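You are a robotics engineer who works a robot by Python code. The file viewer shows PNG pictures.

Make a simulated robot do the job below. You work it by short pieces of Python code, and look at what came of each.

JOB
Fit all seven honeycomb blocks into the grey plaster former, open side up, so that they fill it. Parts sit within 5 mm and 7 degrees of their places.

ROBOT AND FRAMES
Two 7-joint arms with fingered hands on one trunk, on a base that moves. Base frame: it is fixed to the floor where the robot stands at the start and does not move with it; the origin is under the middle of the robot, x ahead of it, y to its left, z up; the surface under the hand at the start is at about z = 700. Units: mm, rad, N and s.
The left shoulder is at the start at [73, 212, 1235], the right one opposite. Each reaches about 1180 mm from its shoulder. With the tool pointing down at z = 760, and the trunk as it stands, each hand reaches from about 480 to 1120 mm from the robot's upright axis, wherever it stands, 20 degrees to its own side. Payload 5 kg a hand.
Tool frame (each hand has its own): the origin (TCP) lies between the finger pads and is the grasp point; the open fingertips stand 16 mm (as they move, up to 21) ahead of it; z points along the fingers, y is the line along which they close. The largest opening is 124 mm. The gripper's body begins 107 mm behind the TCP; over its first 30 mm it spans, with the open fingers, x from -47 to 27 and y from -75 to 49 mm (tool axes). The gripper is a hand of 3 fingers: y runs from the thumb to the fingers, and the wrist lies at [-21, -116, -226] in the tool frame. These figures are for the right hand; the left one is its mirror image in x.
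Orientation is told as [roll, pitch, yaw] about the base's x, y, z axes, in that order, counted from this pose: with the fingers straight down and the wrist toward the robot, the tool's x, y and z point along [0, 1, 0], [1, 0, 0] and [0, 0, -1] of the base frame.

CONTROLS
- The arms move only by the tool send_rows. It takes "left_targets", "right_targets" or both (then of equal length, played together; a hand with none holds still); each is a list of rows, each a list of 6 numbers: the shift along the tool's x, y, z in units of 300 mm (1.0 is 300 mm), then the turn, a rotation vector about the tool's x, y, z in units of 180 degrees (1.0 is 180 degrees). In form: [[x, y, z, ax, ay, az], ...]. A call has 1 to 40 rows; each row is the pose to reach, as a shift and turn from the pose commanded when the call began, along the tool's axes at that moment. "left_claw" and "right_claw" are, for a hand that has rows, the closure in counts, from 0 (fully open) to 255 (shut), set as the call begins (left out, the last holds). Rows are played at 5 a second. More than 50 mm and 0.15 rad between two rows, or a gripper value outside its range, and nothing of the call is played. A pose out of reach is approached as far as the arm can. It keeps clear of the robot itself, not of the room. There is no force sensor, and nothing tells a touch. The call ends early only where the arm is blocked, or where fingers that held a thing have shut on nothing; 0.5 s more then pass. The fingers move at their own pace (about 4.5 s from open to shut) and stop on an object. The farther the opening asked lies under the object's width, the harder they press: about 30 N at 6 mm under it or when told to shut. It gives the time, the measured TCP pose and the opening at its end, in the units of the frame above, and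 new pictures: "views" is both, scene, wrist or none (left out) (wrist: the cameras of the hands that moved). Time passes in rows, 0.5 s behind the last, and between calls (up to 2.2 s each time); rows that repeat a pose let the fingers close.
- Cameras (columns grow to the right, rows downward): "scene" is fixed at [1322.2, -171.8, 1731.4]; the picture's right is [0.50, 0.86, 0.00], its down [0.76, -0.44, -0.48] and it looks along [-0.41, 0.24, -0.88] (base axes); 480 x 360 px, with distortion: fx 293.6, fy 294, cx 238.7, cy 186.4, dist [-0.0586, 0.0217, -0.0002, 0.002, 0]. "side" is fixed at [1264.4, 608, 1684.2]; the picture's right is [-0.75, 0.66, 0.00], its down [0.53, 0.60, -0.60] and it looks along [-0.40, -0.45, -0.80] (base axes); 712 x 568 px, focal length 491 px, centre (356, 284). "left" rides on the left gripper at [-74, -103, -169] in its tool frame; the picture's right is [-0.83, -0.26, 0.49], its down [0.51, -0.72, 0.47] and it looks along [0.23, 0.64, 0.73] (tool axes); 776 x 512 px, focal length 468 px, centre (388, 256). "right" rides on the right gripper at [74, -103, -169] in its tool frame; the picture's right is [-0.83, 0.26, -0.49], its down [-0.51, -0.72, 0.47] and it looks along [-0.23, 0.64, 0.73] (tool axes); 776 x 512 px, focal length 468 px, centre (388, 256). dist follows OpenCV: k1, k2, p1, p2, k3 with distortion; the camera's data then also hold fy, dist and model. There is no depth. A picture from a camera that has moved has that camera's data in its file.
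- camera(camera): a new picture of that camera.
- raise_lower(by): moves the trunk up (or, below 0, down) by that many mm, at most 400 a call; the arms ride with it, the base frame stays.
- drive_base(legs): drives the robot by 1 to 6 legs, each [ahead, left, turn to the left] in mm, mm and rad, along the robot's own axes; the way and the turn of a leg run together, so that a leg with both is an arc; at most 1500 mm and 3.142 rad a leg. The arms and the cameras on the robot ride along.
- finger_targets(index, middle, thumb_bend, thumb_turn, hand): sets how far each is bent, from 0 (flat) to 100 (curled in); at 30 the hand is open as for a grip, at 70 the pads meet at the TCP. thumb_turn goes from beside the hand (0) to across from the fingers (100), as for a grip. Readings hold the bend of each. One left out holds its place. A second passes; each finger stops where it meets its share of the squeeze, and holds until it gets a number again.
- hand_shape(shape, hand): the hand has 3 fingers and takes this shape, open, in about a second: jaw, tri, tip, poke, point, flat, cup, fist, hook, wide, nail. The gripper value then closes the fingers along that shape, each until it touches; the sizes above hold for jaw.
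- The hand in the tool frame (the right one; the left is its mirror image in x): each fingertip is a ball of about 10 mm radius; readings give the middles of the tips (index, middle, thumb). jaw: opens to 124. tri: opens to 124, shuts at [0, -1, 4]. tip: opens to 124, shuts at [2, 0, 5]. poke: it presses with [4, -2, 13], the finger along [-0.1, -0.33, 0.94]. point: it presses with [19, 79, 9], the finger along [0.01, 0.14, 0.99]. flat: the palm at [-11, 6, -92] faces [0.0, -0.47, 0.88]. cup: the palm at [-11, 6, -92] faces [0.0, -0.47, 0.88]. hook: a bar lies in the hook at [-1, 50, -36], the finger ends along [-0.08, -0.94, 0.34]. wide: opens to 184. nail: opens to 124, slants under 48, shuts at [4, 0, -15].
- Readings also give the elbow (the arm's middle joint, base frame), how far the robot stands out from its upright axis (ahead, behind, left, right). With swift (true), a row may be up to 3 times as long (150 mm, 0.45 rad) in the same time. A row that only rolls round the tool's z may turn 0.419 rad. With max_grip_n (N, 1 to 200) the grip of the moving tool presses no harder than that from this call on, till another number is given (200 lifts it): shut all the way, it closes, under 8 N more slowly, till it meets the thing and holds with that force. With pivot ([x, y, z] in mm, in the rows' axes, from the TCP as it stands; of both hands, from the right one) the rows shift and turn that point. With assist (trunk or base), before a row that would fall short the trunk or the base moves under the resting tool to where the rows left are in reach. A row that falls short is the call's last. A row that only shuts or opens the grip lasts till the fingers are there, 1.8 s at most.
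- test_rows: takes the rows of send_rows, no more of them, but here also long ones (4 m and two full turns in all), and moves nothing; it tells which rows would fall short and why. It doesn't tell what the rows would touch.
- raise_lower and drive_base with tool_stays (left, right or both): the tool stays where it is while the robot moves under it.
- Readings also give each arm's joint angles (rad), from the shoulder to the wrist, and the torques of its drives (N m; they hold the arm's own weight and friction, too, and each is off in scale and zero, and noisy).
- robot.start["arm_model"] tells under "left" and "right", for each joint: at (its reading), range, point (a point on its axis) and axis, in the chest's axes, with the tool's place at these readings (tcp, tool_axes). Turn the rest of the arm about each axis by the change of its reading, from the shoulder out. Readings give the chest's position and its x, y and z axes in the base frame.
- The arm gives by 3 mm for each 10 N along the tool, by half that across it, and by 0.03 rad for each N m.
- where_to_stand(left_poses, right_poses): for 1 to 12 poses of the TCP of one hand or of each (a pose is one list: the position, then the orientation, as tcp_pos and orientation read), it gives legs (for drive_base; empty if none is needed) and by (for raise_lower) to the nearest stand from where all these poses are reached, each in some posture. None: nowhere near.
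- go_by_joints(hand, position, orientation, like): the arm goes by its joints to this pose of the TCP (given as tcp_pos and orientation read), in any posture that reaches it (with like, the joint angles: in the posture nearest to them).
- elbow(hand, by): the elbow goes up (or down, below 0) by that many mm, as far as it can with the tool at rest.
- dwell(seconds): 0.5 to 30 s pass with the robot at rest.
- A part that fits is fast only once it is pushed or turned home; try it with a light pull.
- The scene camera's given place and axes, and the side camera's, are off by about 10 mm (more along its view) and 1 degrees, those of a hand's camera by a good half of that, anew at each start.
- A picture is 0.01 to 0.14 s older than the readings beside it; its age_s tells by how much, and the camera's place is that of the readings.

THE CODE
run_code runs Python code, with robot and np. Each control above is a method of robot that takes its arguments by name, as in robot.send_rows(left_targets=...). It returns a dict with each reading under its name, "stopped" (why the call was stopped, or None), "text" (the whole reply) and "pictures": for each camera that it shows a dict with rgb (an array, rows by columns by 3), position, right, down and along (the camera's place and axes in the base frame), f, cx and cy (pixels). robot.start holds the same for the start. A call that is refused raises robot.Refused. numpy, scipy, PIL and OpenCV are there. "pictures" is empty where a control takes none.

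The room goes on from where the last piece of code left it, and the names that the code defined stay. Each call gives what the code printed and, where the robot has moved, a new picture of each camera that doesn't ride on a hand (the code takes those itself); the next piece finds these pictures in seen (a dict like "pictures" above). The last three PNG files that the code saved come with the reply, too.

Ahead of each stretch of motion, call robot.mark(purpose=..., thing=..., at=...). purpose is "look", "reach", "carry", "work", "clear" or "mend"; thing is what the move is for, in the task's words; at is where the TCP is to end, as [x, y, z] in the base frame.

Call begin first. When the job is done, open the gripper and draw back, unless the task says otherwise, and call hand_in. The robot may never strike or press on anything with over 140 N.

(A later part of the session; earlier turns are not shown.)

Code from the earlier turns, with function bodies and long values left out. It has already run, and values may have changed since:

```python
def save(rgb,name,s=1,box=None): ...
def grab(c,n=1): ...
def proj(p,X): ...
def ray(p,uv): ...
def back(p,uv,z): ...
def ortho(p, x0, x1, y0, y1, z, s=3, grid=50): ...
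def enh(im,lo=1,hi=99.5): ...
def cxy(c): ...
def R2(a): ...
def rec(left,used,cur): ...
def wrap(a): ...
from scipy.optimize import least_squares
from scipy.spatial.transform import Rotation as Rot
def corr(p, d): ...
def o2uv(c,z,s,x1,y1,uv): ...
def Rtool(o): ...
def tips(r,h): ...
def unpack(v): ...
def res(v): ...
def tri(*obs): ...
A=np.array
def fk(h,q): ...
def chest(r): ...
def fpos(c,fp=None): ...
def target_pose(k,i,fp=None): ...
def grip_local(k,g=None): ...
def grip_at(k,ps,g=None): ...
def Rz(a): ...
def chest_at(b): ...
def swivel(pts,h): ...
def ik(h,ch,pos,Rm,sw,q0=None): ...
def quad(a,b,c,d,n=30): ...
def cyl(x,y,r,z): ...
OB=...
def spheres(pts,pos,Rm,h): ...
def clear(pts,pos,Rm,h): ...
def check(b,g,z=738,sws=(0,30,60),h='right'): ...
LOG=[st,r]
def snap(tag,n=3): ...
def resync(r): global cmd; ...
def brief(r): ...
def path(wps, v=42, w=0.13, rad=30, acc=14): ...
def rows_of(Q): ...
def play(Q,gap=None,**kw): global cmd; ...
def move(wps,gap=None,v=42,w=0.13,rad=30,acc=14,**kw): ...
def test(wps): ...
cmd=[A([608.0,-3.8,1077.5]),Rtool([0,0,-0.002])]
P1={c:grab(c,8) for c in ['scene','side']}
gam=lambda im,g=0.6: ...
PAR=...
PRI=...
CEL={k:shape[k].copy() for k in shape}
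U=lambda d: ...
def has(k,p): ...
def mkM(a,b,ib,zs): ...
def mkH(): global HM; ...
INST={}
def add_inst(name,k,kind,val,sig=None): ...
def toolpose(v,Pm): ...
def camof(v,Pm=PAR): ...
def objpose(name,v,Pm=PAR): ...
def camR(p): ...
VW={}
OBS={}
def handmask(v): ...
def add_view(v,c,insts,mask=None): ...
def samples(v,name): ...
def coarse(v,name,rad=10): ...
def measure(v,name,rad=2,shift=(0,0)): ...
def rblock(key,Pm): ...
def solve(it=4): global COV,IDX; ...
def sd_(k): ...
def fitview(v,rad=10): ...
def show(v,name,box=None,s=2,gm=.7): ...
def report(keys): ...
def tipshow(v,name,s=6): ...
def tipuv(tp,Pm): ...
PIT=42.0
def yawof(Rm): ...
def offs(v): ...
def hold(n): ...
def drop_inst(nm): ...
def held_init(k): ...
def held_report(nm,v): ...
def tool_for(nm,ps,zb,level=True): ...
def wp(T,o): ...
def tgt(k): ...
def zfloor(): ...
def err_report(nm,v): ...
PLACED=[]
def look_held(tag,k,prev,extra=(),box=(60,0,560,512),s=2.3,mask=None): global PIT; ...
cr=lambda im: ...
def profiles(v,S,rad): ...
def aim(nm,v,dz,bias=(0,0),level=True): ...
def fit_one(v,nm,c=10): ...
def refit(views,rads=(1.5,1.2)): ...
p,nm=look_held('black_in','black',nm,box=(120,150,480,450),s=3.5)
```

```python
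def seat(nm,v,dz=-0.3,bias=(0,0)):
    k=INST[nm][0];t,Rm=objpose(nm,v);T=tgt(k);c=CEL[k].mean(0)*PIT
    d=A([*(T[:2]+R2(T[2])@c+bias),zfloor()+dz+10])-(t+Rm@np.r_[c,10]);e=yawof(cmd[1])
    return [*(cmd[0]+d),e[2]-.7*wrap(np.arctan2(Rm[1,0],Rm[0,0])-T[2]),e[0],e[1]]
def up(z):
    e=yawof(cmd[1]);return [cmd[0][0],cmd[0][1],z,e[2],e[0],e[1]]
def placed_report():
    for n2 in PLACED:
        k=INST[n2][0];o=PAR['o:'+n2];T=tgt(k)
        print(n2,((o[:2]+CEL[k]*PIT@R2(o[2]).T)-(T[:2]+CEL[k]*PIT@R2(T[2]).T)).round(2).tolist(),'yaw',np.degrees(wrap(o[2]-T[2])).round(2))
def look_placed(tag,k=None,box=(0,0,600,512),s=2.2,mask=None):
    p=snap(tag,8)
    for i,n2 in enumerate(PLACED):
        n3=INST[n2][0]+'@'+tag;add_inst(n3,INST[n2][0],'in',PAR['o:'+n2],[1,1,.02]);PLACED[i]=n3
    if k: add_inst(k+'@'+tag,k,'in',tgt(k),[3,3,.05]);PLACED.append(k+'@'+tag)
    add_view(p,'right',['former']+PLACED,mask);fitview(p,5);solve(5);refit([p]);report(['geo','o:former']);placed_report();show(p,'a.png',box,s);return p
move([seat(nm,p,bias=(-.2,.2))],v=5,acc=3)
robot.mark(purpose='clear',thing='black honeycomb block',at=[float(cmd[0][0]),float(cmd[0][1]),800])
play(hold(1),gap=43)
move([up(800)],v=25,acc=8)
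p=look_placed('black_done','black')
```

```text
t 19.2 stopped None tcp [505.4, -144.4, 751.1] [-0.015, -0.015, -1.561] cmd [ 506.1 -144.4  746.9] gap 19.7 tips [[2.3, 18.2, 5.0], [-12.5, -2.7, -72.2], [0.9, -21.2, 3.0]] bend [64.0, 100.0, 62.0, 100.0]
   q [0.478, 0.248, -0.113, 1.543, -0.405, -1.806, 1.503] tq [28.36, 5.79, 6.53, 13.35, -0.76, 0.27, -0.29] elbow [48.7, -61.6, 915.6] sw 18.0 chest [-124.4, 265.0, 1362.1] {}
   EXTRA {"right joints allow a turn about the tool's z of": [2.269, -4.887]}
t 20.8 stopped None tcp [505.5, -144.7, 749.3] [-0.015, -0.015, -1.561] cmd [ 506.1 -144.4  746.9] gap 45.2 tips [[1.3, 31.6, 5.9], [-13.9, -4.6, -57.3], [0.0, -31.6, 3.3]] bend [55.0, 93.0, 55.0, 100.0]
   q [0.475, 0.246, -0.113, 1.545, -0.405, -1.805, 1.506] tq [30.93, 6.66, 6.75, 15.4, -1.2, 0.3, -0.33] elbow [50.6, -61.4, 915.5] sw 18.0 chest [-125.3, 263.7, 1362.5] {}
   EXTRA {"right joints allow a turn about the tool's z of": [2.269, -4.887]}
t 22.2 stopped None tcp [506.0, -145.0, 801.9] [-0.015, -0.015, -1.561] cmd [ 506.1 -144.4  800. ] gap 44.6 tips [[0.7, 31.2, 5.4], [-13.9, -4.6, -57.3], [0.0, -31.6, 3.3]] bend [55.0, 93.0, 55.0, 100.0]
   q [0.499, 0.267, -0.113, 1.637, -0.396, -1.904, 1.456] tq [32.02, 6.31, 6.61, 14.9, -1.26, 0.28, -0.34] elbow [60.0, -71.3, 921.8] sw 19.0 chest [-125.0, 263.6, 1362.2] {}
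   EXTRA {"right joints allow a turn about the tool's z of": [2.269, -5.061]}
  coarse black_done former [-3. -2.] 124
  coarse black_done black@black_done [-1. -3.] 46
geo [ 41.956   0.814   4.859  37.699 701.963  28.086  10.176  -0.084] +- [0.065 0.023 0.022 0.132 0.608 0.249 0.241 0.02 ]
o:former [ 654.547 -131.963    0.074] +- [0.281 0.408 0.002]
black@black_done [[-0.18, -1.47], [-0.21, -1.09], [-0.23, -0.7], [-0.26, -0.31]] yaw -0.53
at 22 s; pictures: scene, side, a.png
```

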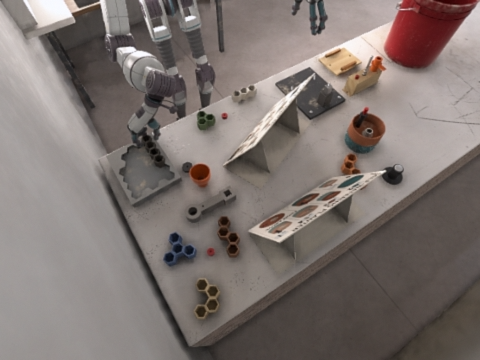

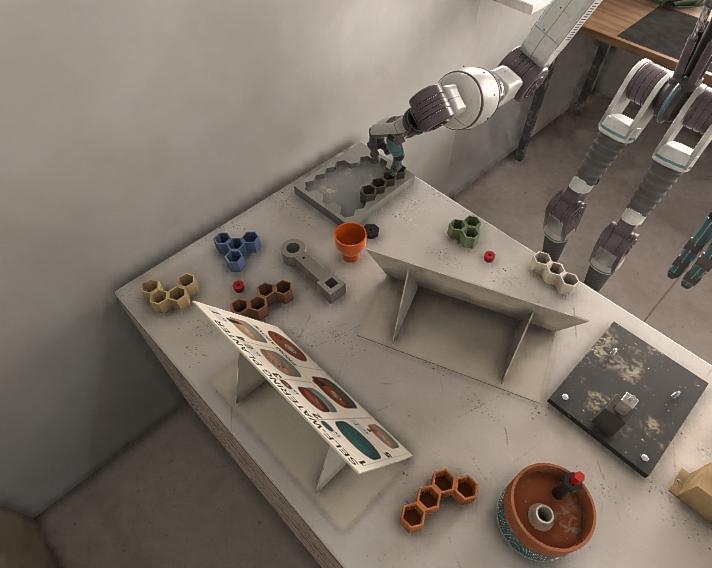

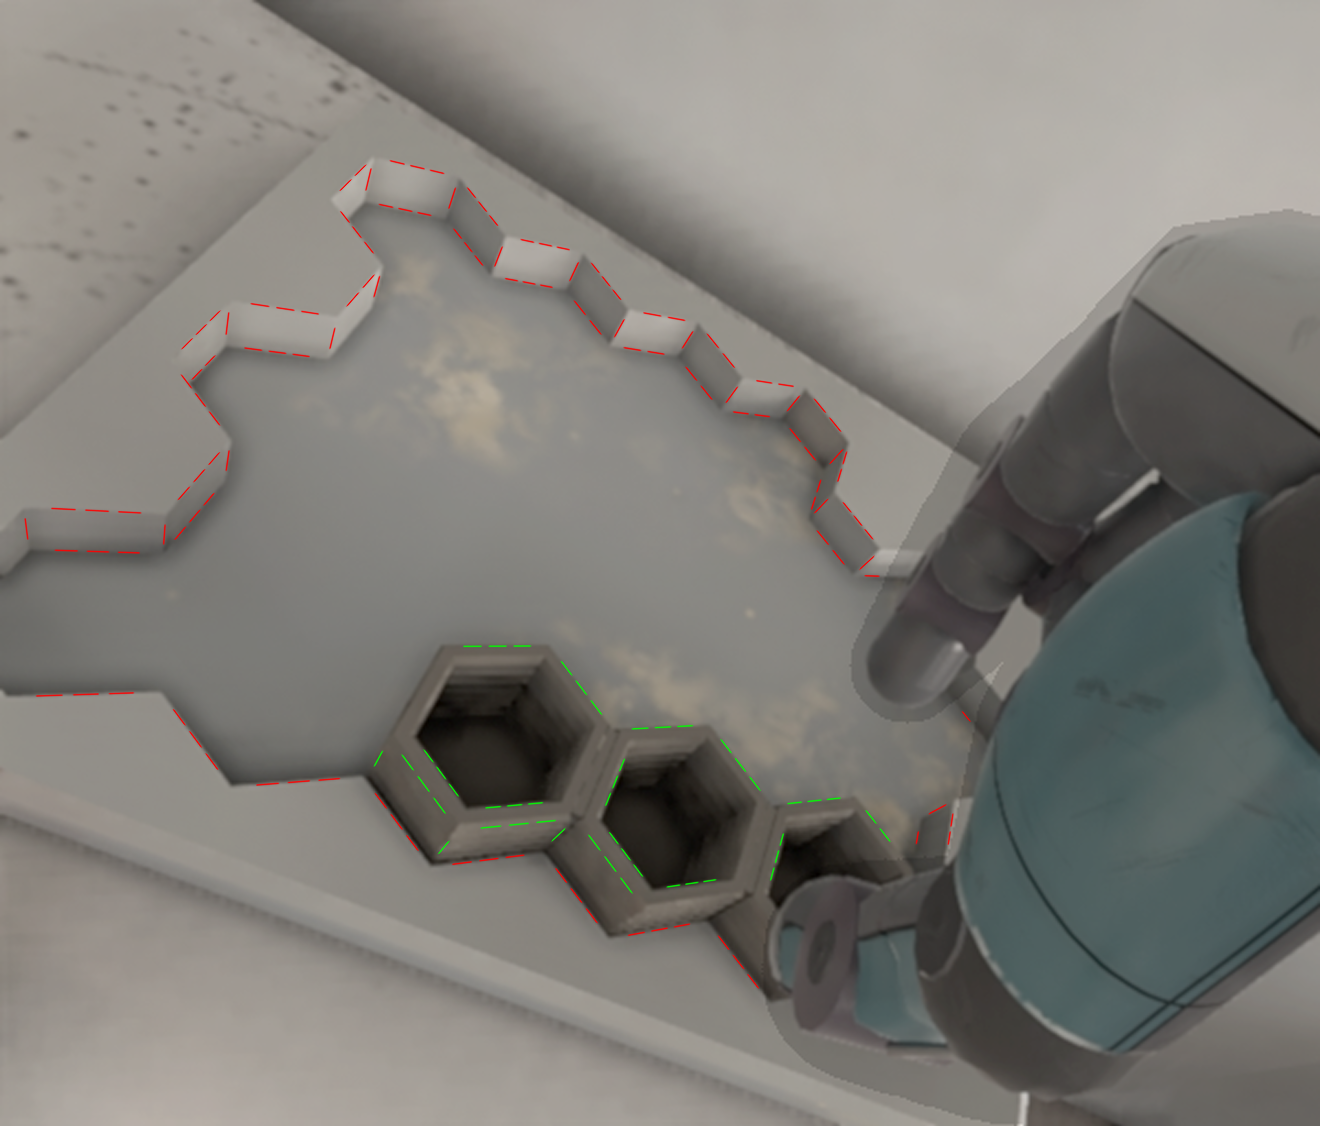

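```python
print(offs(p))
S2={c:grab(c,6) for c in ['side','scene']}
for c in S2: S2[c]['c']=c
CC={c:camof(S2[c]) for c in S2}
d=np.abs(S2['side']['rgb'].astype(float)-P1['side']['rgb'].astype(float))
save(np.clip(d*5,0,255),'c.png',6,(280,130,450,250))
save(S2['side']['rgb'],'a.png',4,(480,0,712,310));save(S2['scene']['rgb'],'b.png',6,(130,0,310,130))
for n,a,b,c in [('card1 topR',(735,497),(770,435),(386,113)),('card1 topL',(1180,641),(945,218),None),('card2 topR',(386,603),(838,727),(653,17)),('card2 topL',(718,948),(1160,514),None),('pin',(1156,953),(1099,326),None)]:
    print(n,tri((CC['side'],A(a)/2),(CC['scene'],A(b)/3),*([(camof(VW['high']),A(c)/1.5)] if c else [])))
print('card2 botL',back(CC['side'],A([826,911])/2,705),grip_at('orange',PAR['o:orange']))
```

```text
[-1.257 -0.026  1.159  0.001 -0.001 -0.002]
card1 topR (array([846.431, 151.943, 964.479]), [array([-1.5,  0.6]), array([-1.2, -0.1]), array([-4.8, -3.7])])
card1 topL (array([669.012, 529.494, 966.825]), [array([-0.2,  0.2]), array([-0. , -0.1])])
card2 topR (array([1160.359,   37.088,  964.977]), [array([-1.2, -0.4]), array([-0.1, -0.3]), array([-1.4,  0.2])])
card2 topL (array([1137.857,  456.106,  963.633]), [array([-1.,  1.]), array([-0.4, -0.5])])
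pin (array([856.823, 671.666, 865.933]), [array([ 0.1, -0.1]), array([0. , 0.1])])
card2 botL [983.766 446.873 705.   ] [1005.443  522.584    1.614]
at 22 s; pictures: c.png, a.png, b.png
```

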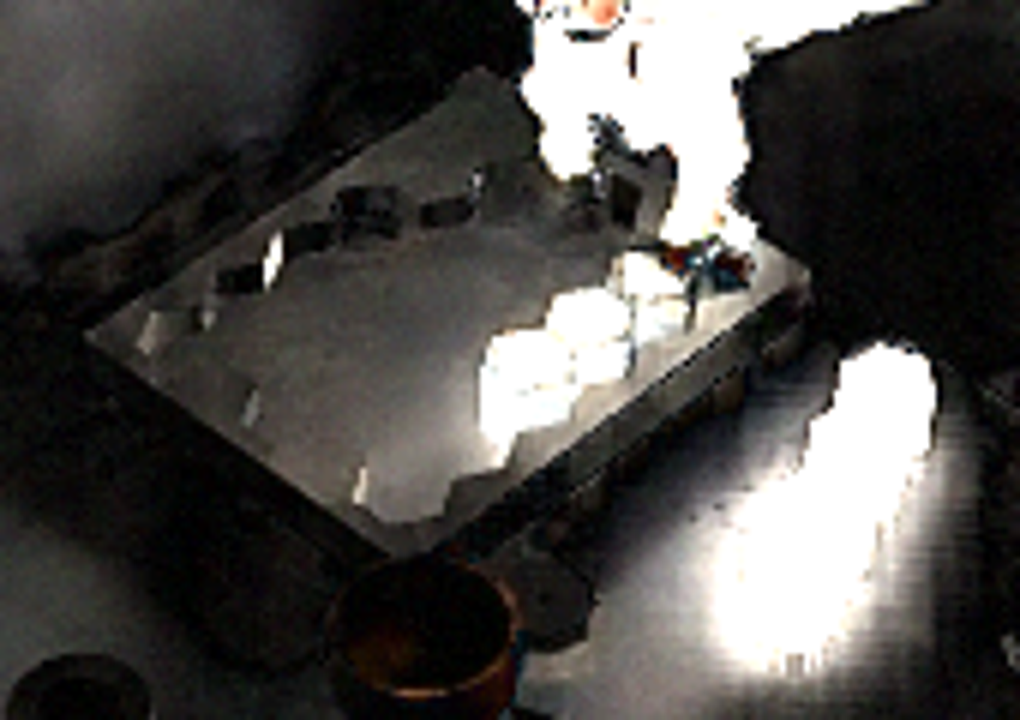

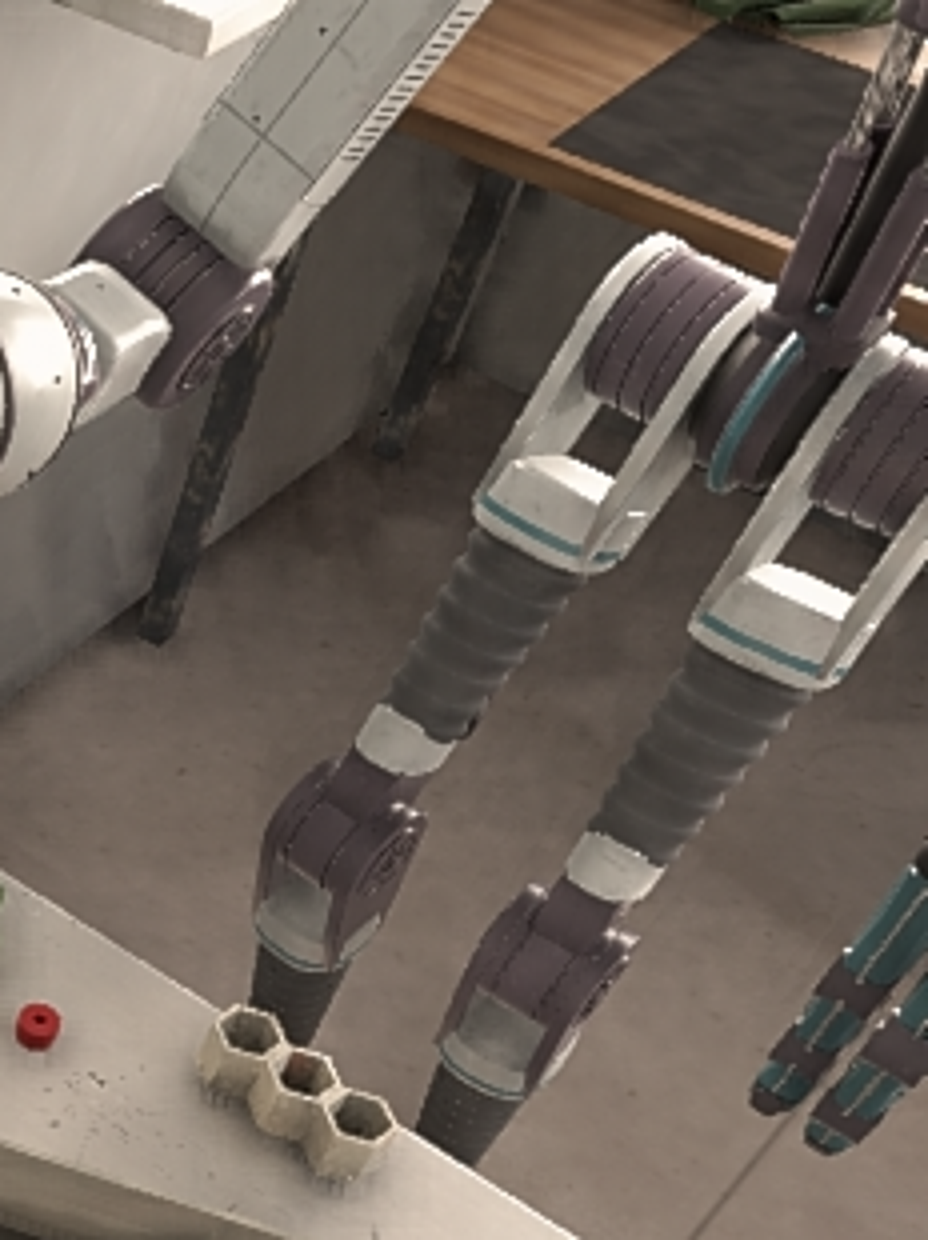

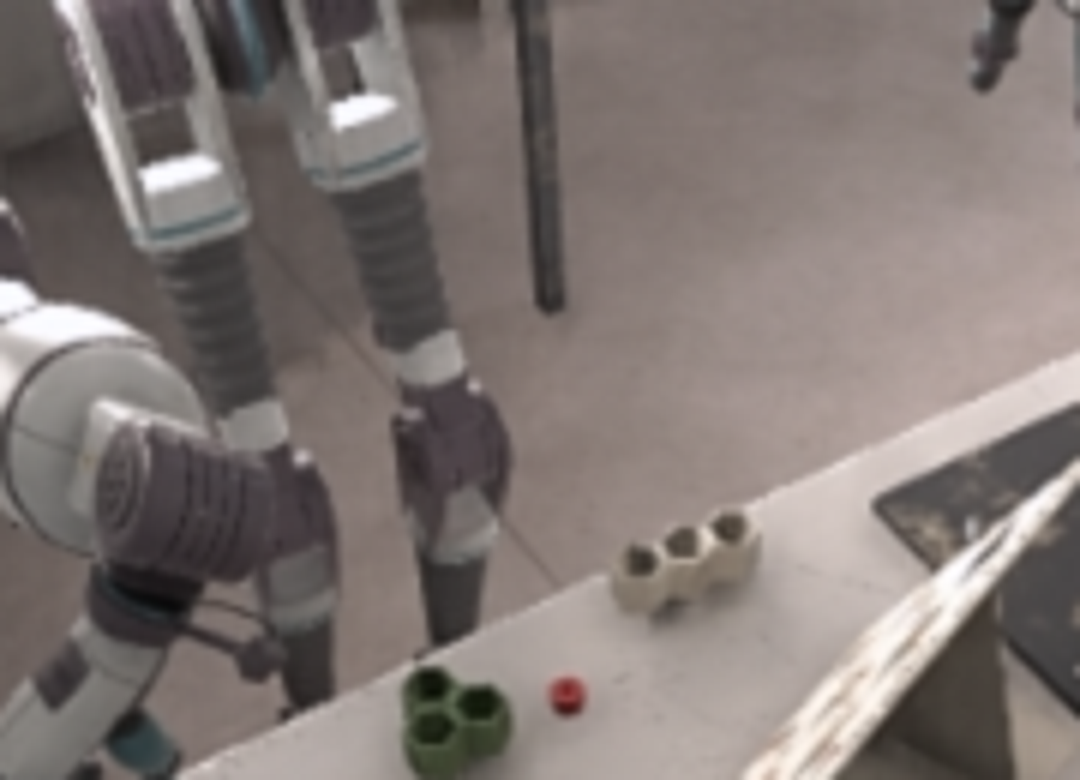

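```python
for n,a,b in [('lknee',(545,965),(452,450)),('lcuff',(618,865),(428,360)),('lthigh',(780,620),(362,135))]:
    X,e=tri((CC['side'],A(a)/4+[480,0]),(CC['scene'],A(b)/6+[130,0]));print(n,X-[-130,265,0],e)
OB['card1']=quad((846,152,967),(669,530,967),(530,465,700),(708,90,700),40);OB['card2']=quad((1159,37,965),(1136,457,965),(980,448,700),(1003,30,700),40);OB['pin']=cyl(856,672,14,868)
cp=A([5.8,0,1361.3]);cR=Rot.from_rotvec([0,np.arcsin(.2143),0]).as_matrix()
def Rg(yaw,roll=0): return Rz(yaw)@Rot.from_rotvec([roll,0,0]).as_matrix()@Rtool([0,0,0])
def check(b,g,z=738,sws=(0,30,60),roll=0,h='right',q0=None):
    for sw in sws:
        pos=A([g[0],g[1],z]);Rm=Rg(g[2],roll)
        q,pts,mar,e=ik(h,chest_at(b),pos,Rm,np.radians(sw),q0)
        print('  sw',sw,'z',z,q.round(2),'mar',mar.min().round(2),mar.argmin()+1,'err',e.round(3),'E',pts[3].round(),'W',pts[5].round(),clear(pts,pos,Rm,h))
g=grip_at('orange',PAR['o:orange'])
for b in [(220,620,0),(170,620,.5),(200,800,.5),(200,1000,.5),(200,1100,.7),(200,200,.8)]:
    for roll in (0,-.2):
        print(b,roll);check(b,g,738,(20,50,90),roll,q0=A([1,.3,0,.8,.8,-1.2,-1.5]))
```

```text
lknee [ 59.686 100.07  481.981] [array([-0.5,  0.5]), array([-0.1, -0.3])]
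lcuff [ 26.581  99.983 572.898] [array([-0.8,  0.9]), array([-0.2, -0.6])]
lthigh [-39.327  92.153 775.071] [array([ 0.1, -0.1]), array([0. , 0.1])]
(220, 620, 0) 0
  sw 20 z 738 [ 0.97  0.12 -0.33  0.77  0.96 -1.45 -1.55] mar 0.53 2 err 0.0 E [ 597.  360. 1034.] W [1032.  408.  964.] {'card1': -21, 'card2': 13, 'pot': 61}
  sw 50 z 738 [ 1.08  0.28 -0.84  0.77  1.43 -1.26 -1.47] mar 0.68 2 err 0.0 E [ 615.  301. 1071.] W [1032.  408.  964.] {'card1': -12, 'card2': 13, 'pot': 61}
  sw 90 z 738 [ 1.32  0.37 -1.57  0.77  2.1  -1.   -1.53] mar 0.74 4 err 0.0 E [ 656.  268. 1152.] W [1032.  408.  964.] {'card1': 39, 'card2': 13, 'pot': 61}
(220, 620, 0) -0.2
  sw 20 z 738 [ 0.84  0.16 -0.31  1.01  0.94 -1.35 -1.58] mar 0.56 2 err 0.0 E [549. 342. 992.] W [987. 406. 963.] {'card1': -64, 'card2': 15, 'pot': 57}
  sw 50 z 738 [ 0.97  0.37 -0.81  1.01  1.36 -1.11 -1.47] mar 0.77 2 err 0.0 E [ 576.  260. 1042.] W [987. 406. 963.] {'card1': -46, 'card2': 15, 'pot': 57}
  sw 90 z 738 [ 1.3   0.49 -1.57  1.01  1.99 -0.76 -1.51] mar 0.87 5 err 0.0 E [ 633.  215. 1151.] W [987. 406. 963.] {'card1': 23, 'card2': 15, 'pot': 57}
(170, 620, 0.5) 0
  sw 20 z 738 [ 0.68  0.45  0.19  1.03  0.95 -1.54 -1.5 ] mar 0.47 6 err 0.0 E [592. 364. 990.] W [1032.  408.  964.] {'card1': -27, 'card2': 13, 'pot': 61}
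  sw 50 z 738 [ 0.69  0.7  -0.29  1.03  1.39 -1.29 -1.39] mar 0.71 6 err 0.0 E [ 614.  281. 1041.] W [1032.  408.  964.] {'card1': -25, 'card2': 13, 'pot': 61}
  sw 90 z 738 [ 1.    0.94 -1.14  1.03  2.02 -0.95 -1.44] mar 0.85 5 err 0.0 E [ 670.  233. 1151.] W [1032.  408.  964.] {'card1': 38, 'card2': 13, 'pot': 61}
(170, 620, 0.5) -0.2
  sw 20 z 738 [ 0.56  0.42  0.24  1.21  0.93 -1.42 -1.56] mar 0.59 6 err 0.0 E [547. 352. 960.] W [987. 406. 963.] {'card1': -54, 'card2': 15, 'pot': 57}
  sw 50 z 738 [ 0.55  0.71 -0.2   1.21  1.32 -1.14 -1.42] mar 0.87 6 err 0.0 E [ 575.  252. 1020.] W [987. 406. 963.] {'card1': -57, 'card2': 15, 'pot': 57}
  sw 90 z 738 [ 0.89  1.02 -1.05  1.21  1.9  -0.73 -1.44] mar 0.96 5 err 0.0 E [ 645.  194. 1150.] W [987. 406. 963.] {'card1': 21, 'card2': 15, 'pot': 57}
(200, 800, 0.5) 0
  sw 20 z 738 [ 0.56  0.55  0.44  1.02  0.95 -1.68 -1.7 ] mar 0.32 6 err 0.0 E [595. 474. 991.] W [1032.  408.  964.] {'card1': -51, 'card2': 13, 'pot': 61}
  sw 50 z 738 [ 0.49  0.79  0.02  1.02  1.4  -1.44 -1.6 ] mar 0.57 6 err 0.0 E [ 596.  388. 1042.] W [1032.  408.  964.] {'card1': -14, 'card2': 13, 'pot': 61}
  sw 90 z 738 [ 0.68  1.09 -0.76  1.02  2.02 -1.1  -1.65] mar 0.84 5 err 0.0 E [ 638.  328. 1151.] W [1032.  408.  964.] {'card1': 39, 'card2': 13, 'pot': 61}
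(200, 800, 0.5) -0.2
  sw 20 z 738 [ 0.44  0.5   0.52  1.19  0.97 -1.57 -1.77] mar 0.43 6 err 0.0 E [548. 469. 963.] W [987. 406. 963.] {'card1': -32, 'card2': 15, 'pot': 57}
  sw 50 z 738 [ 0.33  0.77  0.14  1.19  1.38 -1.29 -1.66] mar 0.71 6 err 0.0 E [ 549.  367. 1022.] W [987. 406. 963.] {'card1': -56, 'card2': 15, 'pot': 57}
  sw 90 z 738 [ 0.46  1.13 -0.57  1.19  1.98 -0.89 -1.71] mar 0.88 5 err 0.0 E [ 601.  294. 1150.] W [987. 406. 963.] {'card1': 21, 'card2': 15, 'pot': 57}
(200, 1000, 0.5) 0
  sw 20 z 738 [ 0.72  0.8   0.51  0.47  0.88 -1.68 -2.1 ] mar 0.33 6 err 0.0 E [ 655.  602. 1092.] W [1032.  408.  964.] {'card1': 44, 'card2': 13, 'pot': 61}
  sw 50 z 738 [ 0.68  0.91  0.04  0.47  1.39 -1.56 -2.04] mar 0.43 4 err 0.0 E [ 647.  572. 1111.] W [1032.  408.  964.] {'card1': 47, 'card2': 13, 'pot': 61}
  sw 90 z 738 [ 0.77  1.05 -0.72  0.47  2.08 -1.4  -2.07] mar 0.43 4 err 0.0 E [ 656.  547. 1152.] W [1032.  408.  964.] {'card1': 75, 'card2': 13, 'pot': 61}
(200, 1000, 0.5) -0.2
  sw 20 z 738 [ 0.51  0.71  0.68  0.78  0.97 -1.64 -2.11] mar 0.37 6 err 0.0 E [ 593.  598. 1032.] W [987. 406. 963.] {'card1': -23, 'card2': 15, 'pot': 57}
  sw 50 z 738 [ 0.38  0.88  0.28  0.78  1.45 -1.45 -2.04] mar 0.56 6 err 0.0 E [ 577.  537. 1070.] W [987. 406. 963.] {'card1': -5, 'card2': 15, 'pot': 57}
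  sw 90 z 738 [ 0.41  1.13 -0.4   0.78  2.11 -1.18 -2.1 ] mar 0.75 4 err 0.0 E [ 594.  487. 1151.] W [987. 406. 963.] {'card1': 34, 'card2': 15, 'pot': 57}
(200, 1100, 0.7) 0
  sw 20 z 738 [ 0.51  1.05  0.94  0.16  0.75 -1.61 -2.34] mar 0.12 4 err 0.043 E [ 695.  680. 1158.] W [1009.  426.  976.] {'card2': 13, 'pot': 61}
  sw 50 z 738 [ 0.46  1.08  0.49  0.16  1.24 -1.58 -2.32] mar 0.12 4 err 0.043 E [ 695.  680. 1159.] W [1009.  426.  976.] {'card1': 108, 'card2': 13, 'pot': 61}
  sw 90 z 738 [ 0.44  1.12 -0.12  0.16  1.87 -1.53 -2.32] mar 0.12 4 err 0.043 E [ 695.  680. 1159.] W [1009.  426.  976.] {'card2': 13, 'pot': 61}
(200, 1100, 0.7) -0.2
  sw 20 z 738 [ 0.44  1.04  1.02  0.16  0.85 -1.56 -2.49] mar 0.12 4 err 0.002 E [ 683.  670. 1152.] W [986. 407. 964.] {'card1': 88, 'card2': 15, 'pot': 57}
  sw 50 z 738 [ 0.39  1.07  0.54  0.16  1.38 -1.52 -2.47] mar 0.12 4 err 0.002 E [ 683.  669. 1152.] W [986. 407. 964.] {'card1': 85, 'card2': 15, 'pot': 57}
  sw 90 z 738 [ 0.36  1.12 -0.12  0.16  2.06 -1.47 -2.48] mar 0.12 4 err 0.002 E [ 683.  669. 1153.] W [986. 407. 964.] {'card1': 89, 'card2': 15, 'pot': 57}
(200, 200, 0.8) 0
  sw 20 z 738 [ 0.77  0.34 -0.03  1.01  0.86 -1.23 -1.07] mar 0.75 2 err 0.0 E [672. 152. 993.] W [1032.  408.  964.] {'card1': -29, 'card2': 13, 'pot': 61}
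  sw 50 z 738 [ 0.85  0.58 -0.53  1.01  1.26 -1.01 -0.92] mar 0.97 4 err 0.0 E [ 732.   92. 1043.] W [1032.  408.  964.] {'card1': -12, 'card2': 13, 'pot': 61}
  sw 90 z 738 [ 1.18  0.76 -1.36  1.01  1.86 -0.66 -0.92] mar 0.97 4 err 0.0 E [ 803.   78. 1151.] W [1032.  408.  964.] {'card1': 62, 'card2': 13, 'pot': 61}
(200, 200, 0.8) -0.2
  sw 20 z 738 [ 0.67  0.33 -0.02  1.18  0.74 -1.12 -1.07] mar 0.73 2 err 0.0 E [640. 130. 965.] W [987. 406. 963.] {'card1': -58, 'card2': 15, 'pot': 57}
  sw 50 z 738 [ 0.75  0.59 -0.5   1.18  1.05 -0.89 -0.85] mar 1.0 2 err 0.0 E [ 714.   62. 1023.] W [987. 406. 963.] {'card1': -41, 'card2': 15, 'pot': 57}
  sw 90 z 738 [ 1.14  0.82 -1.36  1.18  1.49 -0.51 -0.67] mar 1.14 4 err 0.0 E [ 802.   49. 1150.] W [987. 406. 963.] {'card1': 45, 'card2': 15, 'pot': 57}
at 22 s; pictures: none, as the robot has not moved
```

```python
v=VW['black850'];t,Rm=toolpose(v,PAR);Ch=camof(v)
for n,a,b in [('IP disc',(620,642),(557,662)),('MCP',(650,562),(700,670)),('meta',(632,500),(830,540)),('base',(620,445),(930,440)),('idx DIP',(410,595),(652,408)),('idx PIP',(402,545),(712,345))]:
    uv=A([340,70])+(A(a)+.5)/6-.5
    X,e=tri((CC['side'],uv),(Ch,A(b)/1.5));print(n,Rm.T@(X-t),e,np.linalg.norm(X-Ch['position']).round())
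def test_at(b,g,z,roll=0):
    cur=LOG[-1]['robot x, y, heading'];Rr=Rz(cur[2]-b[2])
    pos=A([cur[0],cur[1],0])+Rr@(A([g[0]-b[0],g[1]-b[1],z]));Rm=Rr@Rg(g[2],roll);e=yawof(Rm)
    Q=A([[600,50,1050,0,0,0],[*(pos+[0,0,300]),e[2],e[0],e[1]],[*pos,e[2],e[0],e[1]]])
    print(robot.test_rows(right_targets=[[float(x) for x in rw] for rw in rows_of(Q)])['text'].split('\n')[0])
for b in [(195,620,0),(185,620,0),(178,620,0),(85,600,.5),(80,400,.6)]:
    print(b);check(b,g,738,(0,20,50),0,q0=A([1,.3,0,.8,.8,-1.2,-1.5]));check(b,g,800,(0,20,50),0,q0=A([1,.3,0,.8,.8,-1.2,-1.5]));test_at(b,g,738)
```

```text
IP disc [ 14.076 -49.395 -24.811] [array([0., 0.]), array([ 0.1, -0.1])] 161.0
MCP [  2.124 -52.792 -58.749] [array([-0.2, -0.3]), array([-2.3,  2.2])] 138.0
meta [ 10.134 -42.856 -94.428] [array([ 0. , -1.2]), array([-12.2,   2.8])] 112.0
base [  11.554  -35.344 -116.16 ] [array([ 0. , -0.2]), array([-2.1,  0.1])] 104.0
idx DIP [-1.435 45.129 -6.405] [array([0. , 0.1]), array([ 0.4, -0.2])] 229.0
idx PIP [  0.434  50.86  -35.081] [array([-0.1, -0.8]), array([-4.1,  1.6])] 214.0
(195, 620, 0)
  sw 0 z 738 [ 1.05  0.    0.    0.58  0.65 -1.48 -1.7 ] mar 0.4 2 err 0.0 E [ 600.  408. 1064.] W [1032.  408.  964.] {'card1': -6, 'card2': 13, 'pot': 61}
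  sw 20 z 738 [ 1.07  0.1  -0.34  0.58  0.97 -1.4  -1.62] mar 0.5 2 err 0.0 E [ 603.  375. 1069.] W [1032.  408.  964.] {'card1': -8, 'card2': 13, 'pot': 61}
  sw 50 z 738 [ 1.15  0.21 -0.85  0.58  1.46 -1.26 -1.57] mar 0.55 4 err 0.0 E [ 615.  333. 1095.] W [1032.  408.  964.] {'card1': 1, 'card2': 13, 'pot': 61}
  sw 0 z 800 [ 1.02  0.    0.    0.79  0.65 -1.62 -1.59] mar 0.39 6 err 0.0 E [ 589.  408. 1050.] W [1032.  408. 1026.] {'card1': 0, 'card2': 32, 'pot': 67}
  sw 20 z 800 [ 1.04  0.13 -0.33  0.79  0.97 -1.52 -1.49] mar 0.49 6 err 0.0 E [ 593.  359. 1058.] W [1032.  408. 1026.] {'card1': 2, 'card2': 32, 'pot': 67}
  sw 50 z 800 [ 1.15  0.29 -0.84  0.79  1.44 -1.32 -1.42] mar 0.68 6 err 0.0 E [ 609.  298. 1098.] W [1032.  408. 1026.] {'card1': 21, 'card2': 32, 'pot': 67}
right hand would fall short: row 2, 3 (row 2: joint 3, 7 at its end (1 is at the shoulder); short by 64.0 mm and 2.147 rad; another posture of the arm reaches the last pose; with assist the robot looks for a place from which the rows are in reach)
(185, 620, 0)
  sw 0 z 738 [ 1.11  0.    0.    0.48  0.65 -1.44 -1.73] mar 0.4 2 err 0.0 E [ 606.  408. 1085.] W [1032.  408.  964.] {'card1': 5, 'card2': 13, 'pot': 61}
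  sw 20 z 738 [ 1.12  0.08 -0.34  0.48  0.98 -1.38 -1.67] mar 0.45 4 err 0.0 E [ 608.  383. 1089.] W [1032.  408.  964.] {'card1': 1, 'card2': 13, 'pot': 61}
  sw 50 z 738 [ 1.19  0.18 -0.86  0.48  1.48 -1.26 -1.62] mar 0.45 4 err 0.0 E [ 617.  351. 1109.] W [1032.  408.  964.] {'card1': 9, 'card2': 13, 'pot': 61}
  sw 0 z 800 [ 1.06  0.    0.    0.73  0.64 -1.59 -1.61] mar 0.4 2 err 0.0 E [ 590.  408. 1064.] W [1032.  408. 1026.] {'card1': 9, 'card2': 32, 'pot': 67}
  sw 20 z 800 [ 1.07  0.12 -0.33  0.73  0.97 -1.5  -1.52] mar 0.51 6 err 0.0 E [ 593.  364. 1071.] W [1032.  408. 1026.] {'card1': 8, 'card2': 32, 'pot': 67}
  sw 50 z 800 [ 1.17  0.26 -0.84  0.73  1.44 -1.32 -1.45] mar 0.67 2 err 0.0 E [ 608.  309. 1107.] W [1032.  408. 1026.] {'card1': 26, 'card2': 32, 'pot': 67}
right hand would fall short: row 2, 3 (row 2: joint 3, 7 at its end (1 is at the shoulder); short by 66.0 mm and 2.129 rad; another posture of the arm reaches the last pose; with assist the robot looks for a place from which the rows are in reach)
(178, 620, 0)
  sw 0 z 738 [ 1.16  0.    0.    0.38  0.65 -1.4  -1.76] mar 0.34 4 err 0.0 E [ 612.  408. 1106.] W [1032.  408.  964.] {'card1': 13, 'card2': 13, 'pot': 61}
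  sw 20 z 738 [ 1.17  0.06 -0.34  0.38  0.99 -1.35 -1.71] mar 0.34 4 err 0.0 E [ 614.  390. 1109.] W [1032.  408.  964.] {'card1': 11, 'card2': 13, 'pot': 61}
  sw 50 z 738 [ 1.23  0.14 -0.86  0.38  1.49 -1.26 -1.67] mar 0.34 4 err 0.0 E [ 620.  369. 1122.] W [1032.  408.  964.] {'card1': 18, 'card2': 13, 'pot': 61}
  sw 0 z 800 [ 1.08  0.    0.    0.67  0.64 -1.57 -1.62] mar 0.4 2 err 0.0 E [ 591.  408. 1075.] W [1032.  408. 1026.] {'card1': 16, 'card2': 32, 'pot': 67}
  sw 20 z 800 [ 1.1   0.11 -0.33  0.67  0.97 -1.49 -1.54] mar 0.51 2 err 0.0 E [ 594.  368. 1081.] W [1032.  408. 1026.] {'card1': 13, 'card2': 32, 'pot': 67}
  sw 50 z 800 [ 1.19  0.25 -0.85  0.67  1.45 -1.32 -1.48] mar 0.64 4 err 0.0 E [ 607.  318. 1114.] W [1032.  408. 1026.] {'card1': 30, 'card2': 32, 'pot': 67}
right hand would fall short: row 2, 3 (row 2: joint 3, 7 at its end (1 is at the shoulder); short by 67.0 mm and 2.094 rad; another posture of the arm reaches the last pose; with assist the robot looks for a place from which the rows are in reach)
(85, 600, 0.5)
  sw 0 z 738 [ 1.05  0.4   0.34  0.46  0.65 -1.44 -1.75] mar 0.42 4 err 0.0 E [ 607.  417. 1090.] W [1032.  408.  964.] {'card1': 8, 'card2': 13, 'pot': 61}
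  sw 20 z 738 [ 1.04  0.48  0.01  0.46  0.98 -1.38 -1.69] mar 0.42 4 err 0.0 E [ 608.  394. 1094.] W [1032.  408.  964.] {'card1': 4, 'card2': 13, 'pot': 61}
  sw 50 z 738 [ 1.07  0.59 -0.52  0.46  1.48 -1.27 -1.65] mar 0.42 4 err 0.0 E [ 617.  364. 1112.] W [1032.  408.  964.] {'card1': 12, 'card2': 13, 'pot': 61}
  sw 0 z 800 [ 0.99  0.38  0.37  0.71  0.64 -1.6  -1.63] mar 0.41 6 err 0.0 E [ 591.  418. 1067.] W [1032.  408. 1026.] {'card1': 10, 'card2': 32, 'pot': 67}
  sw 20 z 800 [ 0.96  0.5   0.05  0.71  0.97 -1.51 -1.54] mar 0.5 6 err 0.0 E [ 593.  374. 1074.] W [1032.  408. 1026.] {'card1': 11, 'card2': 32, 'pot': 67}
  sw 50 z 800 [ 1.01  0.67 -0.47  0.71  1.45 -1.33 -1.48] mar 0.67 6 err 0.0 E [ 605.  321. 1109.] W [1032.  408. 1026.] {'card1': 27, 'card2': 32, 'pot': 67}
every row is in reach
(80, 400, 0.6)
  sw 0 z 738 [ 1.12  0.32  0.24  0.38  0.67 -1.28 -1.6 ] mar 0.34 4 err 0.0 E [ 621.  323. 1106.] W [1032.  408.  964.] {'card1': 2, 'card2': 13, 'pot': 61}
  sw 20 z 738 [ 1.12  0.38 -0.1   0.38  1.   -1.23 -1.55] mar 0.34 4 err 0.0 E [ 626.  306. 1109.] W [1032.  408.  964.] {'card1': 2, 'card2': 13, 'pot': 61}
  sw 50 z 738 [ 1.16  0.47 -0.63  0.38  1.5  -1.13 -1.51] mar 0.34 4 err 0.0 E [ 637.  286. 1123.] W [1032.  408.  964.] {'card1': 13, 'card2': 13, 'pot': 61}
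  sw 0 z 800 [ 1.04  0.3   0.26  0.67  0.64 -1.45 -1.46] mar 0.56 6 err 0.0 E [ 601.  318. 1075.] W [1032.  408. 1026.] {'card1': 7, 'card2': 32, 'pot': 67}
  sw 20 z 800 [ 1.03  0.41 -0.06  0.67  0.96 -1.36 -1.38] mar 0.64 4 err 0.0 E [ 611.  280. 1082.] W [1032.  408. 1026.] {'card1': 8, 'card2': 32, 'pot': 67}
  sw 50 z 800 [ 1.09  0.56 -0.59  0.67  1.43 -1.2  -1.31] mar 0.64 4 err 0.0 E [ 634.  233. 1114.] W [1032.  408. 1026.] {'card1': 29, 'card2': 32, 'pot': 67}
every row is in reach
at 22 s; pictures: scene, side
```

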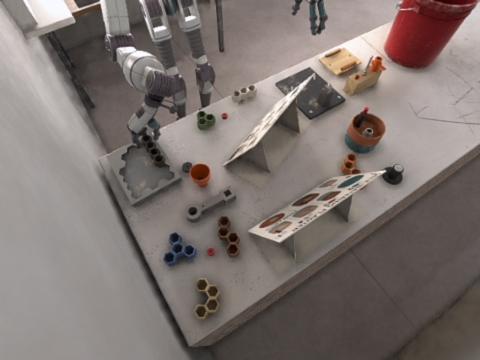

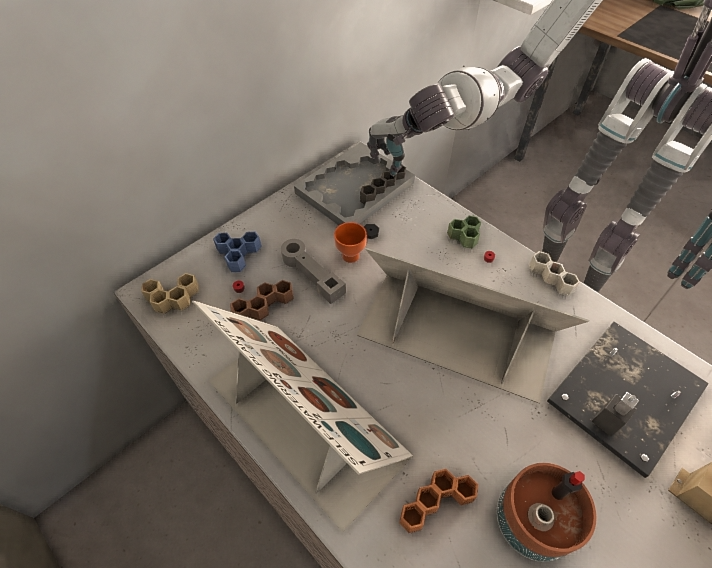

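```python
def test_seq(b,wps):
    cur=LOG[-1]['robot x, y, heading'];Rr=Rz(cur[2]-b[2]);Q=[[506,-100,900,-.8,0,0]]
    for w in wps:
        pos=A([cur[0],cur[1],0])+Rr@(A([w[0]-b[0],w[1]-b[1],w[2]]));Q.append([*pos,w[3]+cur[2]-b[2],0,0])
    print(robot.test_rows(right_targets=[[float(x) for x in rw] for rw in rows_of(A(Q))])['text'].split('\n')[0])
b=(185,280,.55)
check(b,g,738,(0,30,60,90,120),0,q0=A([1,.3,0,.8,.8,-1.2,-1.5]));check(b,g,850,(0,30,60,90,120),0,q0=A([1,.3,0,.8,.8,-1.2,-1.5]));check(b,g,1040,(0,30,60,90,120),0,q0=A([1,.3,0,.8,.8,-1.2,-1.5]))
for k in ['orange','green','white','yellow','brown','blue']:
    a=grip_at(k,PAR['o:'+k]);c=grip_at(k,tgt(k))
    if k!='orange': print(k,'pick');check(b,a,738,(0,30,60))
    print(k,'place');check(b,c,800,(0,30,60,90))
    test_seq(b,[[a[0],a[1],820,a[2]],[a[0],a[1],738,a[2]],[a[0],a[1],820,a[2]],[c[0],c[1],810,c[2]],[c[0],c[1],748,c[2]]])
```

```text
err 0.0 E [ 663.  171. 1030.] W [1032.  408.  964.] {'card1': -28, 'card2': 13, 'pot': 61}
  sw 60 z 738 [ 1.06  0.47 -0.9   0.85  1.48 -0.96 -1.07] mar 0.82 4 err 0.0 E [ 710.  127. 1081.] W [1032.  408.  964.] {'card1': 2, 'card2': 13, 'pot': 61}
  sw 90 z 738 [ 1.28  0.55 -1.49  0.85  1.99 -0.74 -1.12] mar 0.82 4 err 0.0 E [ 751.  121. 1151.] W [1032.  408.  964.] {'card1': 51, 'card2': 13, 'pot': 61}
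  sw 120 z 738 [ 1.51  0.5  -2.09  0.85  2.66 -0.58 -1.37] mar 0.2 5 err 0.0 E [ 776.  155. 1222.] W [1032.  408.  964.] {'card1': 102, 'card2': 13, 'pot': 61}
  sw 0 z 850 [ 0.91  0.1   0.12  1.1   0.6  -1.55 -1.16] mar 0.46 6 err 0.0 E [ 626.  240. 1013.] W [1032.  408. 1076.] {'card1': -1, 'card2': 54, 'pot': 95}
  sw 30 z 850 [ 0.94  0.36 -0.34  1.1   1.02 -1.34 -0.97] mar 0.66 6 err 0.0 E [ 675.  148. 1039.] W [1032.  408. 1076.] {'card1': 13, 'card2': 54, 'pot': 95}
  sw 60 z 850 [ 1.1   0.57 -0.87  1.1   1.43 -1.08 -0.86] mar 0.93 6 err 0.0 E [ 728.   87. 1111.] W [1032.  408. 1076.] {'card1': 58, 'card2': 54, 'pot': 95}
  sw 90 z 850 [ 1.4   0.67 -1.5   1.1   1.89 -0.8  -0.89] mar 0.97 5 err 0.0 E [ 772.   75. 1209.] W [1032.  408. 1076.] {'card2': 54, 'pot': 95}
  sw 120 z 850 [ 1.71  0.61 -2.15  1.1   2.54 -0.57 -1.16] mar 0.32 5 err 0.0 E [ 794.  114. 1307.] W [1032.  408. 1076.] {'card2': 54, 'pot': 95}
  sw 0 z 1040 [ 1.05  0.12  0.11  1.29  0.62 -1.82 -0.97] mar 0.19 6 err 0.0 E [ 668.  257. 1063.] W [1032.  408. 1266.] {'card1': 69}
  sw 30 z 1040 [ 1.08  0.42 -0.33  1.29  1.06 -1.58 -0.75] mar 0.43 6 err 0.0 E [ 718.  145. 1096.] W [1032.  408. 1266.] {'card1': 96}
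  sw 60 z 1040 [ 1.28  0.67 -0.87  1.29  1.46 -1.27 -0.65] mar 0.74 6 err 0.0 E [ 763.   65. 1186.] W [1032.  408. 1265.] {}
  sw 90 z 1040 [ 1.65  0.77 -1.54  1.29  1.89 -0.95 -0.69] mar 0.97 5 err 0.0 E [ 789.   40. 1309.] W [1032.  408. 1266.] {}
  sw 120 z 1040 [ 2.04  0.68 -2.23  1.29  2.49 -0.68 -0.95] mar 0.33 3 err 0.0 E [ 790.   76. 1432.] W [1032.  408. 1266.] {}
orange place
  sw 0 z 800 [ 0.14 -0.33  1.33  2.29 -0.4  -1.44  0.65] mar 0.07 2 err 0.0 E [228. 203. 894.] W [ 525.  -98. 1025.] {'wall': 100}
  sw 30 z 800 [-0.29 -0.14  0.97  2.29 -0.24 -1.6   1.12] mar 0.22 4 err 0.0 E [113.  33. 930.] W [ 525.  -98. 1026.] {'wall': 100}
  sw 60 z 800 [-0.64  0.16  0.72  2.29 -0.03 -1.67  1.6 ] mar 0.22 4 err 0.0 E [  85. -149. 1029.] W [ 525.  -98. 1026.] {'wall': 100}
  sw 90 z 800 [-0.93  0.53  0.57  2.29  0.19 -1.63  2.1 ] mar 0.22 4 err 0.0 E [ 152. -294. 1163.] W [ 525.  -98. 1026.] {'wall': 39}
every row is in reach
green pick
  sw 0 z 738 [-0.53 -0.76  0.64  2.41  0.38 -0.86 -0.66] mar -0.35 2 err 0.0 E [ -37.  262. 1070.] W [359.  95. 963.] {}
  sw 30 z 738 [-0.77 -0.33  0.28  2.41  0.04 -0.75  0.03] mar 0.07 2 err 0.0 E [ -67.   49. 1076.] W [359.  95. 963.] {}
  sw 60 z 738 [-0.84  0.13  0.04  2.41 -0.32 -0.82  0.74] mar 0.1 4 err 0.0 E [  14. -149. 1094.] W [359.  95. 963.] {}
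green place
  sw 0 z 800 [ 1.41  1.28 -0.29  3.29 -0.75 -3.96 -0.41] mar -1.95 6 err 1.151 E [ 683. -197. 1335.] W [ 346.   90. 1357.] {'wall': 64}
  sw 30 z 800 [-0.17 -0.05 -1.71  4.43  0.62 -5.15  2.75] mar -3.14 6 err 0.0 E [129.  65. 918.] W [ 435. -236. 1026.] {'wall': 64}
  sw 60 z 800 [-0.55  0.07 -2.04  4.43  0.69 -5.42  3.16] mar -3.41 6 err 0.0 E [  24.  -71. 1024.] W [ 435. -236. 1026.] {'wall': 64}
  sw 90 z 800 [-0.99  0.19  0.84  2.17  0.48 -0.74  0.68] mar 0.16 1 err 0.0 E [  17. -210. 1168.] W [ 435. -236. 1025.] {'wall': 64}
right hand would fall short: row 2, 3, 4, 5 (row 2: joint 4 at its end (1 is at the shoulder); short by 187.0 mm and 0.14 rad; another posture of the arm reaches the last pose; with assist the robot looks for a place from which the rows are in reach)
white pick
  sw 0 z 738 [ 0.01  0.41 -1.08  2.23 -0.66 -1.83  1.59] mar 0.17 6 err 0.0 E [336. -65. 912.] W [290. 373. 964.] {'card1': 103, 'table': 103}
  sw 30 z 738 [ 0.5   0.52 -1.57  2.23 -0.29 -2.06  2.05] mar -0.05 6 err 0.0 E [528.  -1. 941.] W [290. 373. 964.] {'card1': 103}
  sw 60 z 738 [ 0.99  0.41 -2.06  2.23  0.19 -2.08  2.6 ] mar -0.08 6 err 0.0 E [ 659.  134. 1021.] W [290. 373. 964.] {'card1': 103}
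white place
  sw 0 z 800 [ 0.19 -0.09  1.3   2.09 -0.42 -1.49  0.67] mar 0.31 2 err 0.0 E [309. 120. 877.] W [ 615. -165. 1025.] {'wall': 30, 'table': 79}
  sw 30 z 800 [-0.21  0.09  1.    2.09 -3.33 -4.65 -2.03] mar -2.64 6 err 0.0 E [204. -40. 917.] W [ 615. -165. 1026.] {'wall': 30}
  sw 60 z 800 [-0.55  0.36  0.79  2.09  0.09 -1.66  1.58] mar 0.35 6 err 0.0 E [ 173. -201. 1024.] W [ 615. -165. 1026.] {'wall': 30}
  sw 90 z 800 [-0.88  0.69  0.66  2.09  0.35 -1.56  2.04] mar 0.27 1 err 0.0 E [ 226. -320. 1171.] W [ 615. -165. 1026.] {'wall': 9}
right hand would fall short: row 5, 6 (row 5: joint 4 at its end (1 is at the shoulder); short by 575.0 mm and 1.152 rad; another posture of the arm reaches the last pose; with assist the robot looks for a place from which the rows are in reach)
yellow pick
  sw 0 z 738 [ 0.81  0.57  0.68  0.67 -0.5  -1.01  0.9 ] mar 0.63 4 err 0.0 E [ 667.    3. 1047.] W [1082. -127.  964.] {'card2': 109, 'wall': 71}
  sw 30 z 738 [ 0.72  0.71  0.23  0.67 -0.1  -1.06  1.1 ] mar 0.63 4 err 0.0 E [ 656.  -55. 1061.] W [1082. -127.  964.] {'card2': 109, 'wall': 71}
  sw 60 z 738 [ 0.72  0.88 -0.27  0.67  0.29 -1.05  1.3 ] mar 0.63 4 err 0.0 E [ 661. -101. 1100.] W [1082. -127.  964.] {'card2': 109, 'wall': 71}
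yellow place
  sw 0 z 800 [ 0.2   0.04 -1.22  4.5   0.66 -4.27  1.41] mar -2.26 6 err 0.0 E [314. 127. 877.] W [ 397. -282. 1026.] {'wall': 48, 'table': 76}
  sw 30 z 800 [-0.18 -0.03 -1.57  4.5   1.05 -4.59  1.7 ] mar -2.58 6 err 0.0 E [135.  58. 917.] W [ 397. -282. 1026.] {'wall': 48}
  sw 60 z 800 [-0.56  0.04 -1.92  4.5   1.35 -4.99  1.85] mar -2.98 6 err 0.0 E [  16.  -56. 1024.] W [ 397. -282. 1026.] {'wall': 48}
  sw 90 z 800 [-1.    0.11  0.93  2.1   1.51 -0.87 -1.05] mar 0.16 1 err 0.0 E [ -10. -184. 1171.] W [ 397. -282. 1026.] {'wall': 48}
every row is in reach
brown pick
  sw 0 z 738 [ 0.41  0.22  0.84  1.49  0.19 -1.16 -0.31] mar 0.62 2 err 0.0 E [479.  60. 908.] W [898. -75. 963.] {'card1': 90, 'card2': 67, 'funnel': 59, 'table': 91}
  sw 30 z 738 [ 0.18  0.48  0.52  1.49  0.38 -1.05  0.09] mar 0.88 2 err 0.0 E [455. -81. 940.] W [898. -75. 963.] {'card2': 67, 'funnel': 76}
  sw 60 z 738 [ 0.03  0.8   0.21  1.49  0.53 -0.89  0.48] mar 1.02 4 err 0.0 E [ 477. -198. 1028.] W [898. -75. 963.] {'card2': 67}
brown place
  sw 0 z 800 [ 0.13 -0.19  1.15  2.19 -3.63 -4.74 -2.35] mar -2.73 6 err 0.0 E [266. 149. 881.] W [ 609.  -92. 1026.] {'wall': 102, 'table': 94}
  sw 30 z 800 [-0.24  0.05  0.85  2.19 -0.25 -1.72  1.24] mar 0.29 6 err 0.0 E [183. -32. 920.] W [ 609.  -92. 1026.] {'wall': 102}
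  sw 60 z 800 [-0.77  0.54 -0.51  3.31 -0.9  -2.57  2.  ] mar -0.79 4 err 1.026 E [ 153. -256. 1098.] W [ 304.   82. 1341.] {'wall': 77}
  sw 90 z 800 [-0.85  0.76  0.53  2.19  0.33 -1.67  2.2 ] mar 0.3 1 err 0.0 E [ 260. -324. 1168.] W [ 609.  -92. 1026.] {'wall': 3}
every row is in reach
blue pick
  sw 0 z 738 [ 0.34  0.23  1.06  1.53 -0.1  -1.15  0.16] mar 0.63 2 err 0.0 E [454.  34. 904.] W [ 834. -186.  963.] {'funnel': 71, 'wall': 66, 'table': 86}
  sw 30 z 738 [ 0.05  0.44  0.76  1.53  0.1  -1.15  0.57] mar 0.84 2 err 0.0 E [ 399. -103.  936.] W [ 834. -186.  963.] {'funnel': 107, 'wall': 66}
  sw 60 z 738 [-0.19  0.72  0.5   1.53  0.29 -1.07  0.98] mar 0.93 6 err 0.0 E [ 397. -225. 1026.] W [ 834. -186.  964.] {'wall': 66}
blue place
  sw 0 z 800 [ 0.23 -0.3   1.61  2.27  0.35 -1.42 -0.56] mar 0.1 2 err 0.0 E [264. 206. 889.] W [ 472. -161. 1025.] {}
  sw 30 z 800 [ 1.43  0.47 -0.67  3.29 -0.2  -4.09  0.65] mar -2.08 6 err 1.081 E [ 777.  162. 1230.] W [ 353.  118. 1349.] {}
  sw 60 z 800 [-0.64 -0.01  0.91  2.27  0.4  -1.03  0.4 ] mar 0.25 4 err 0.0 E [  34.  -90. 1027.] W [ 472. -161. 1025.] {}
  sw 90 z 800 [-0.97  0.31  0.7   2.27  0.25 -0.86  0.97] mar 0.18 1 err 0.0 E [  59. -243. 1164.] W [ 472. -161. 1026.] {'wall': 95}
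every row is in reach
at 22 s; pictures: scene, side
```

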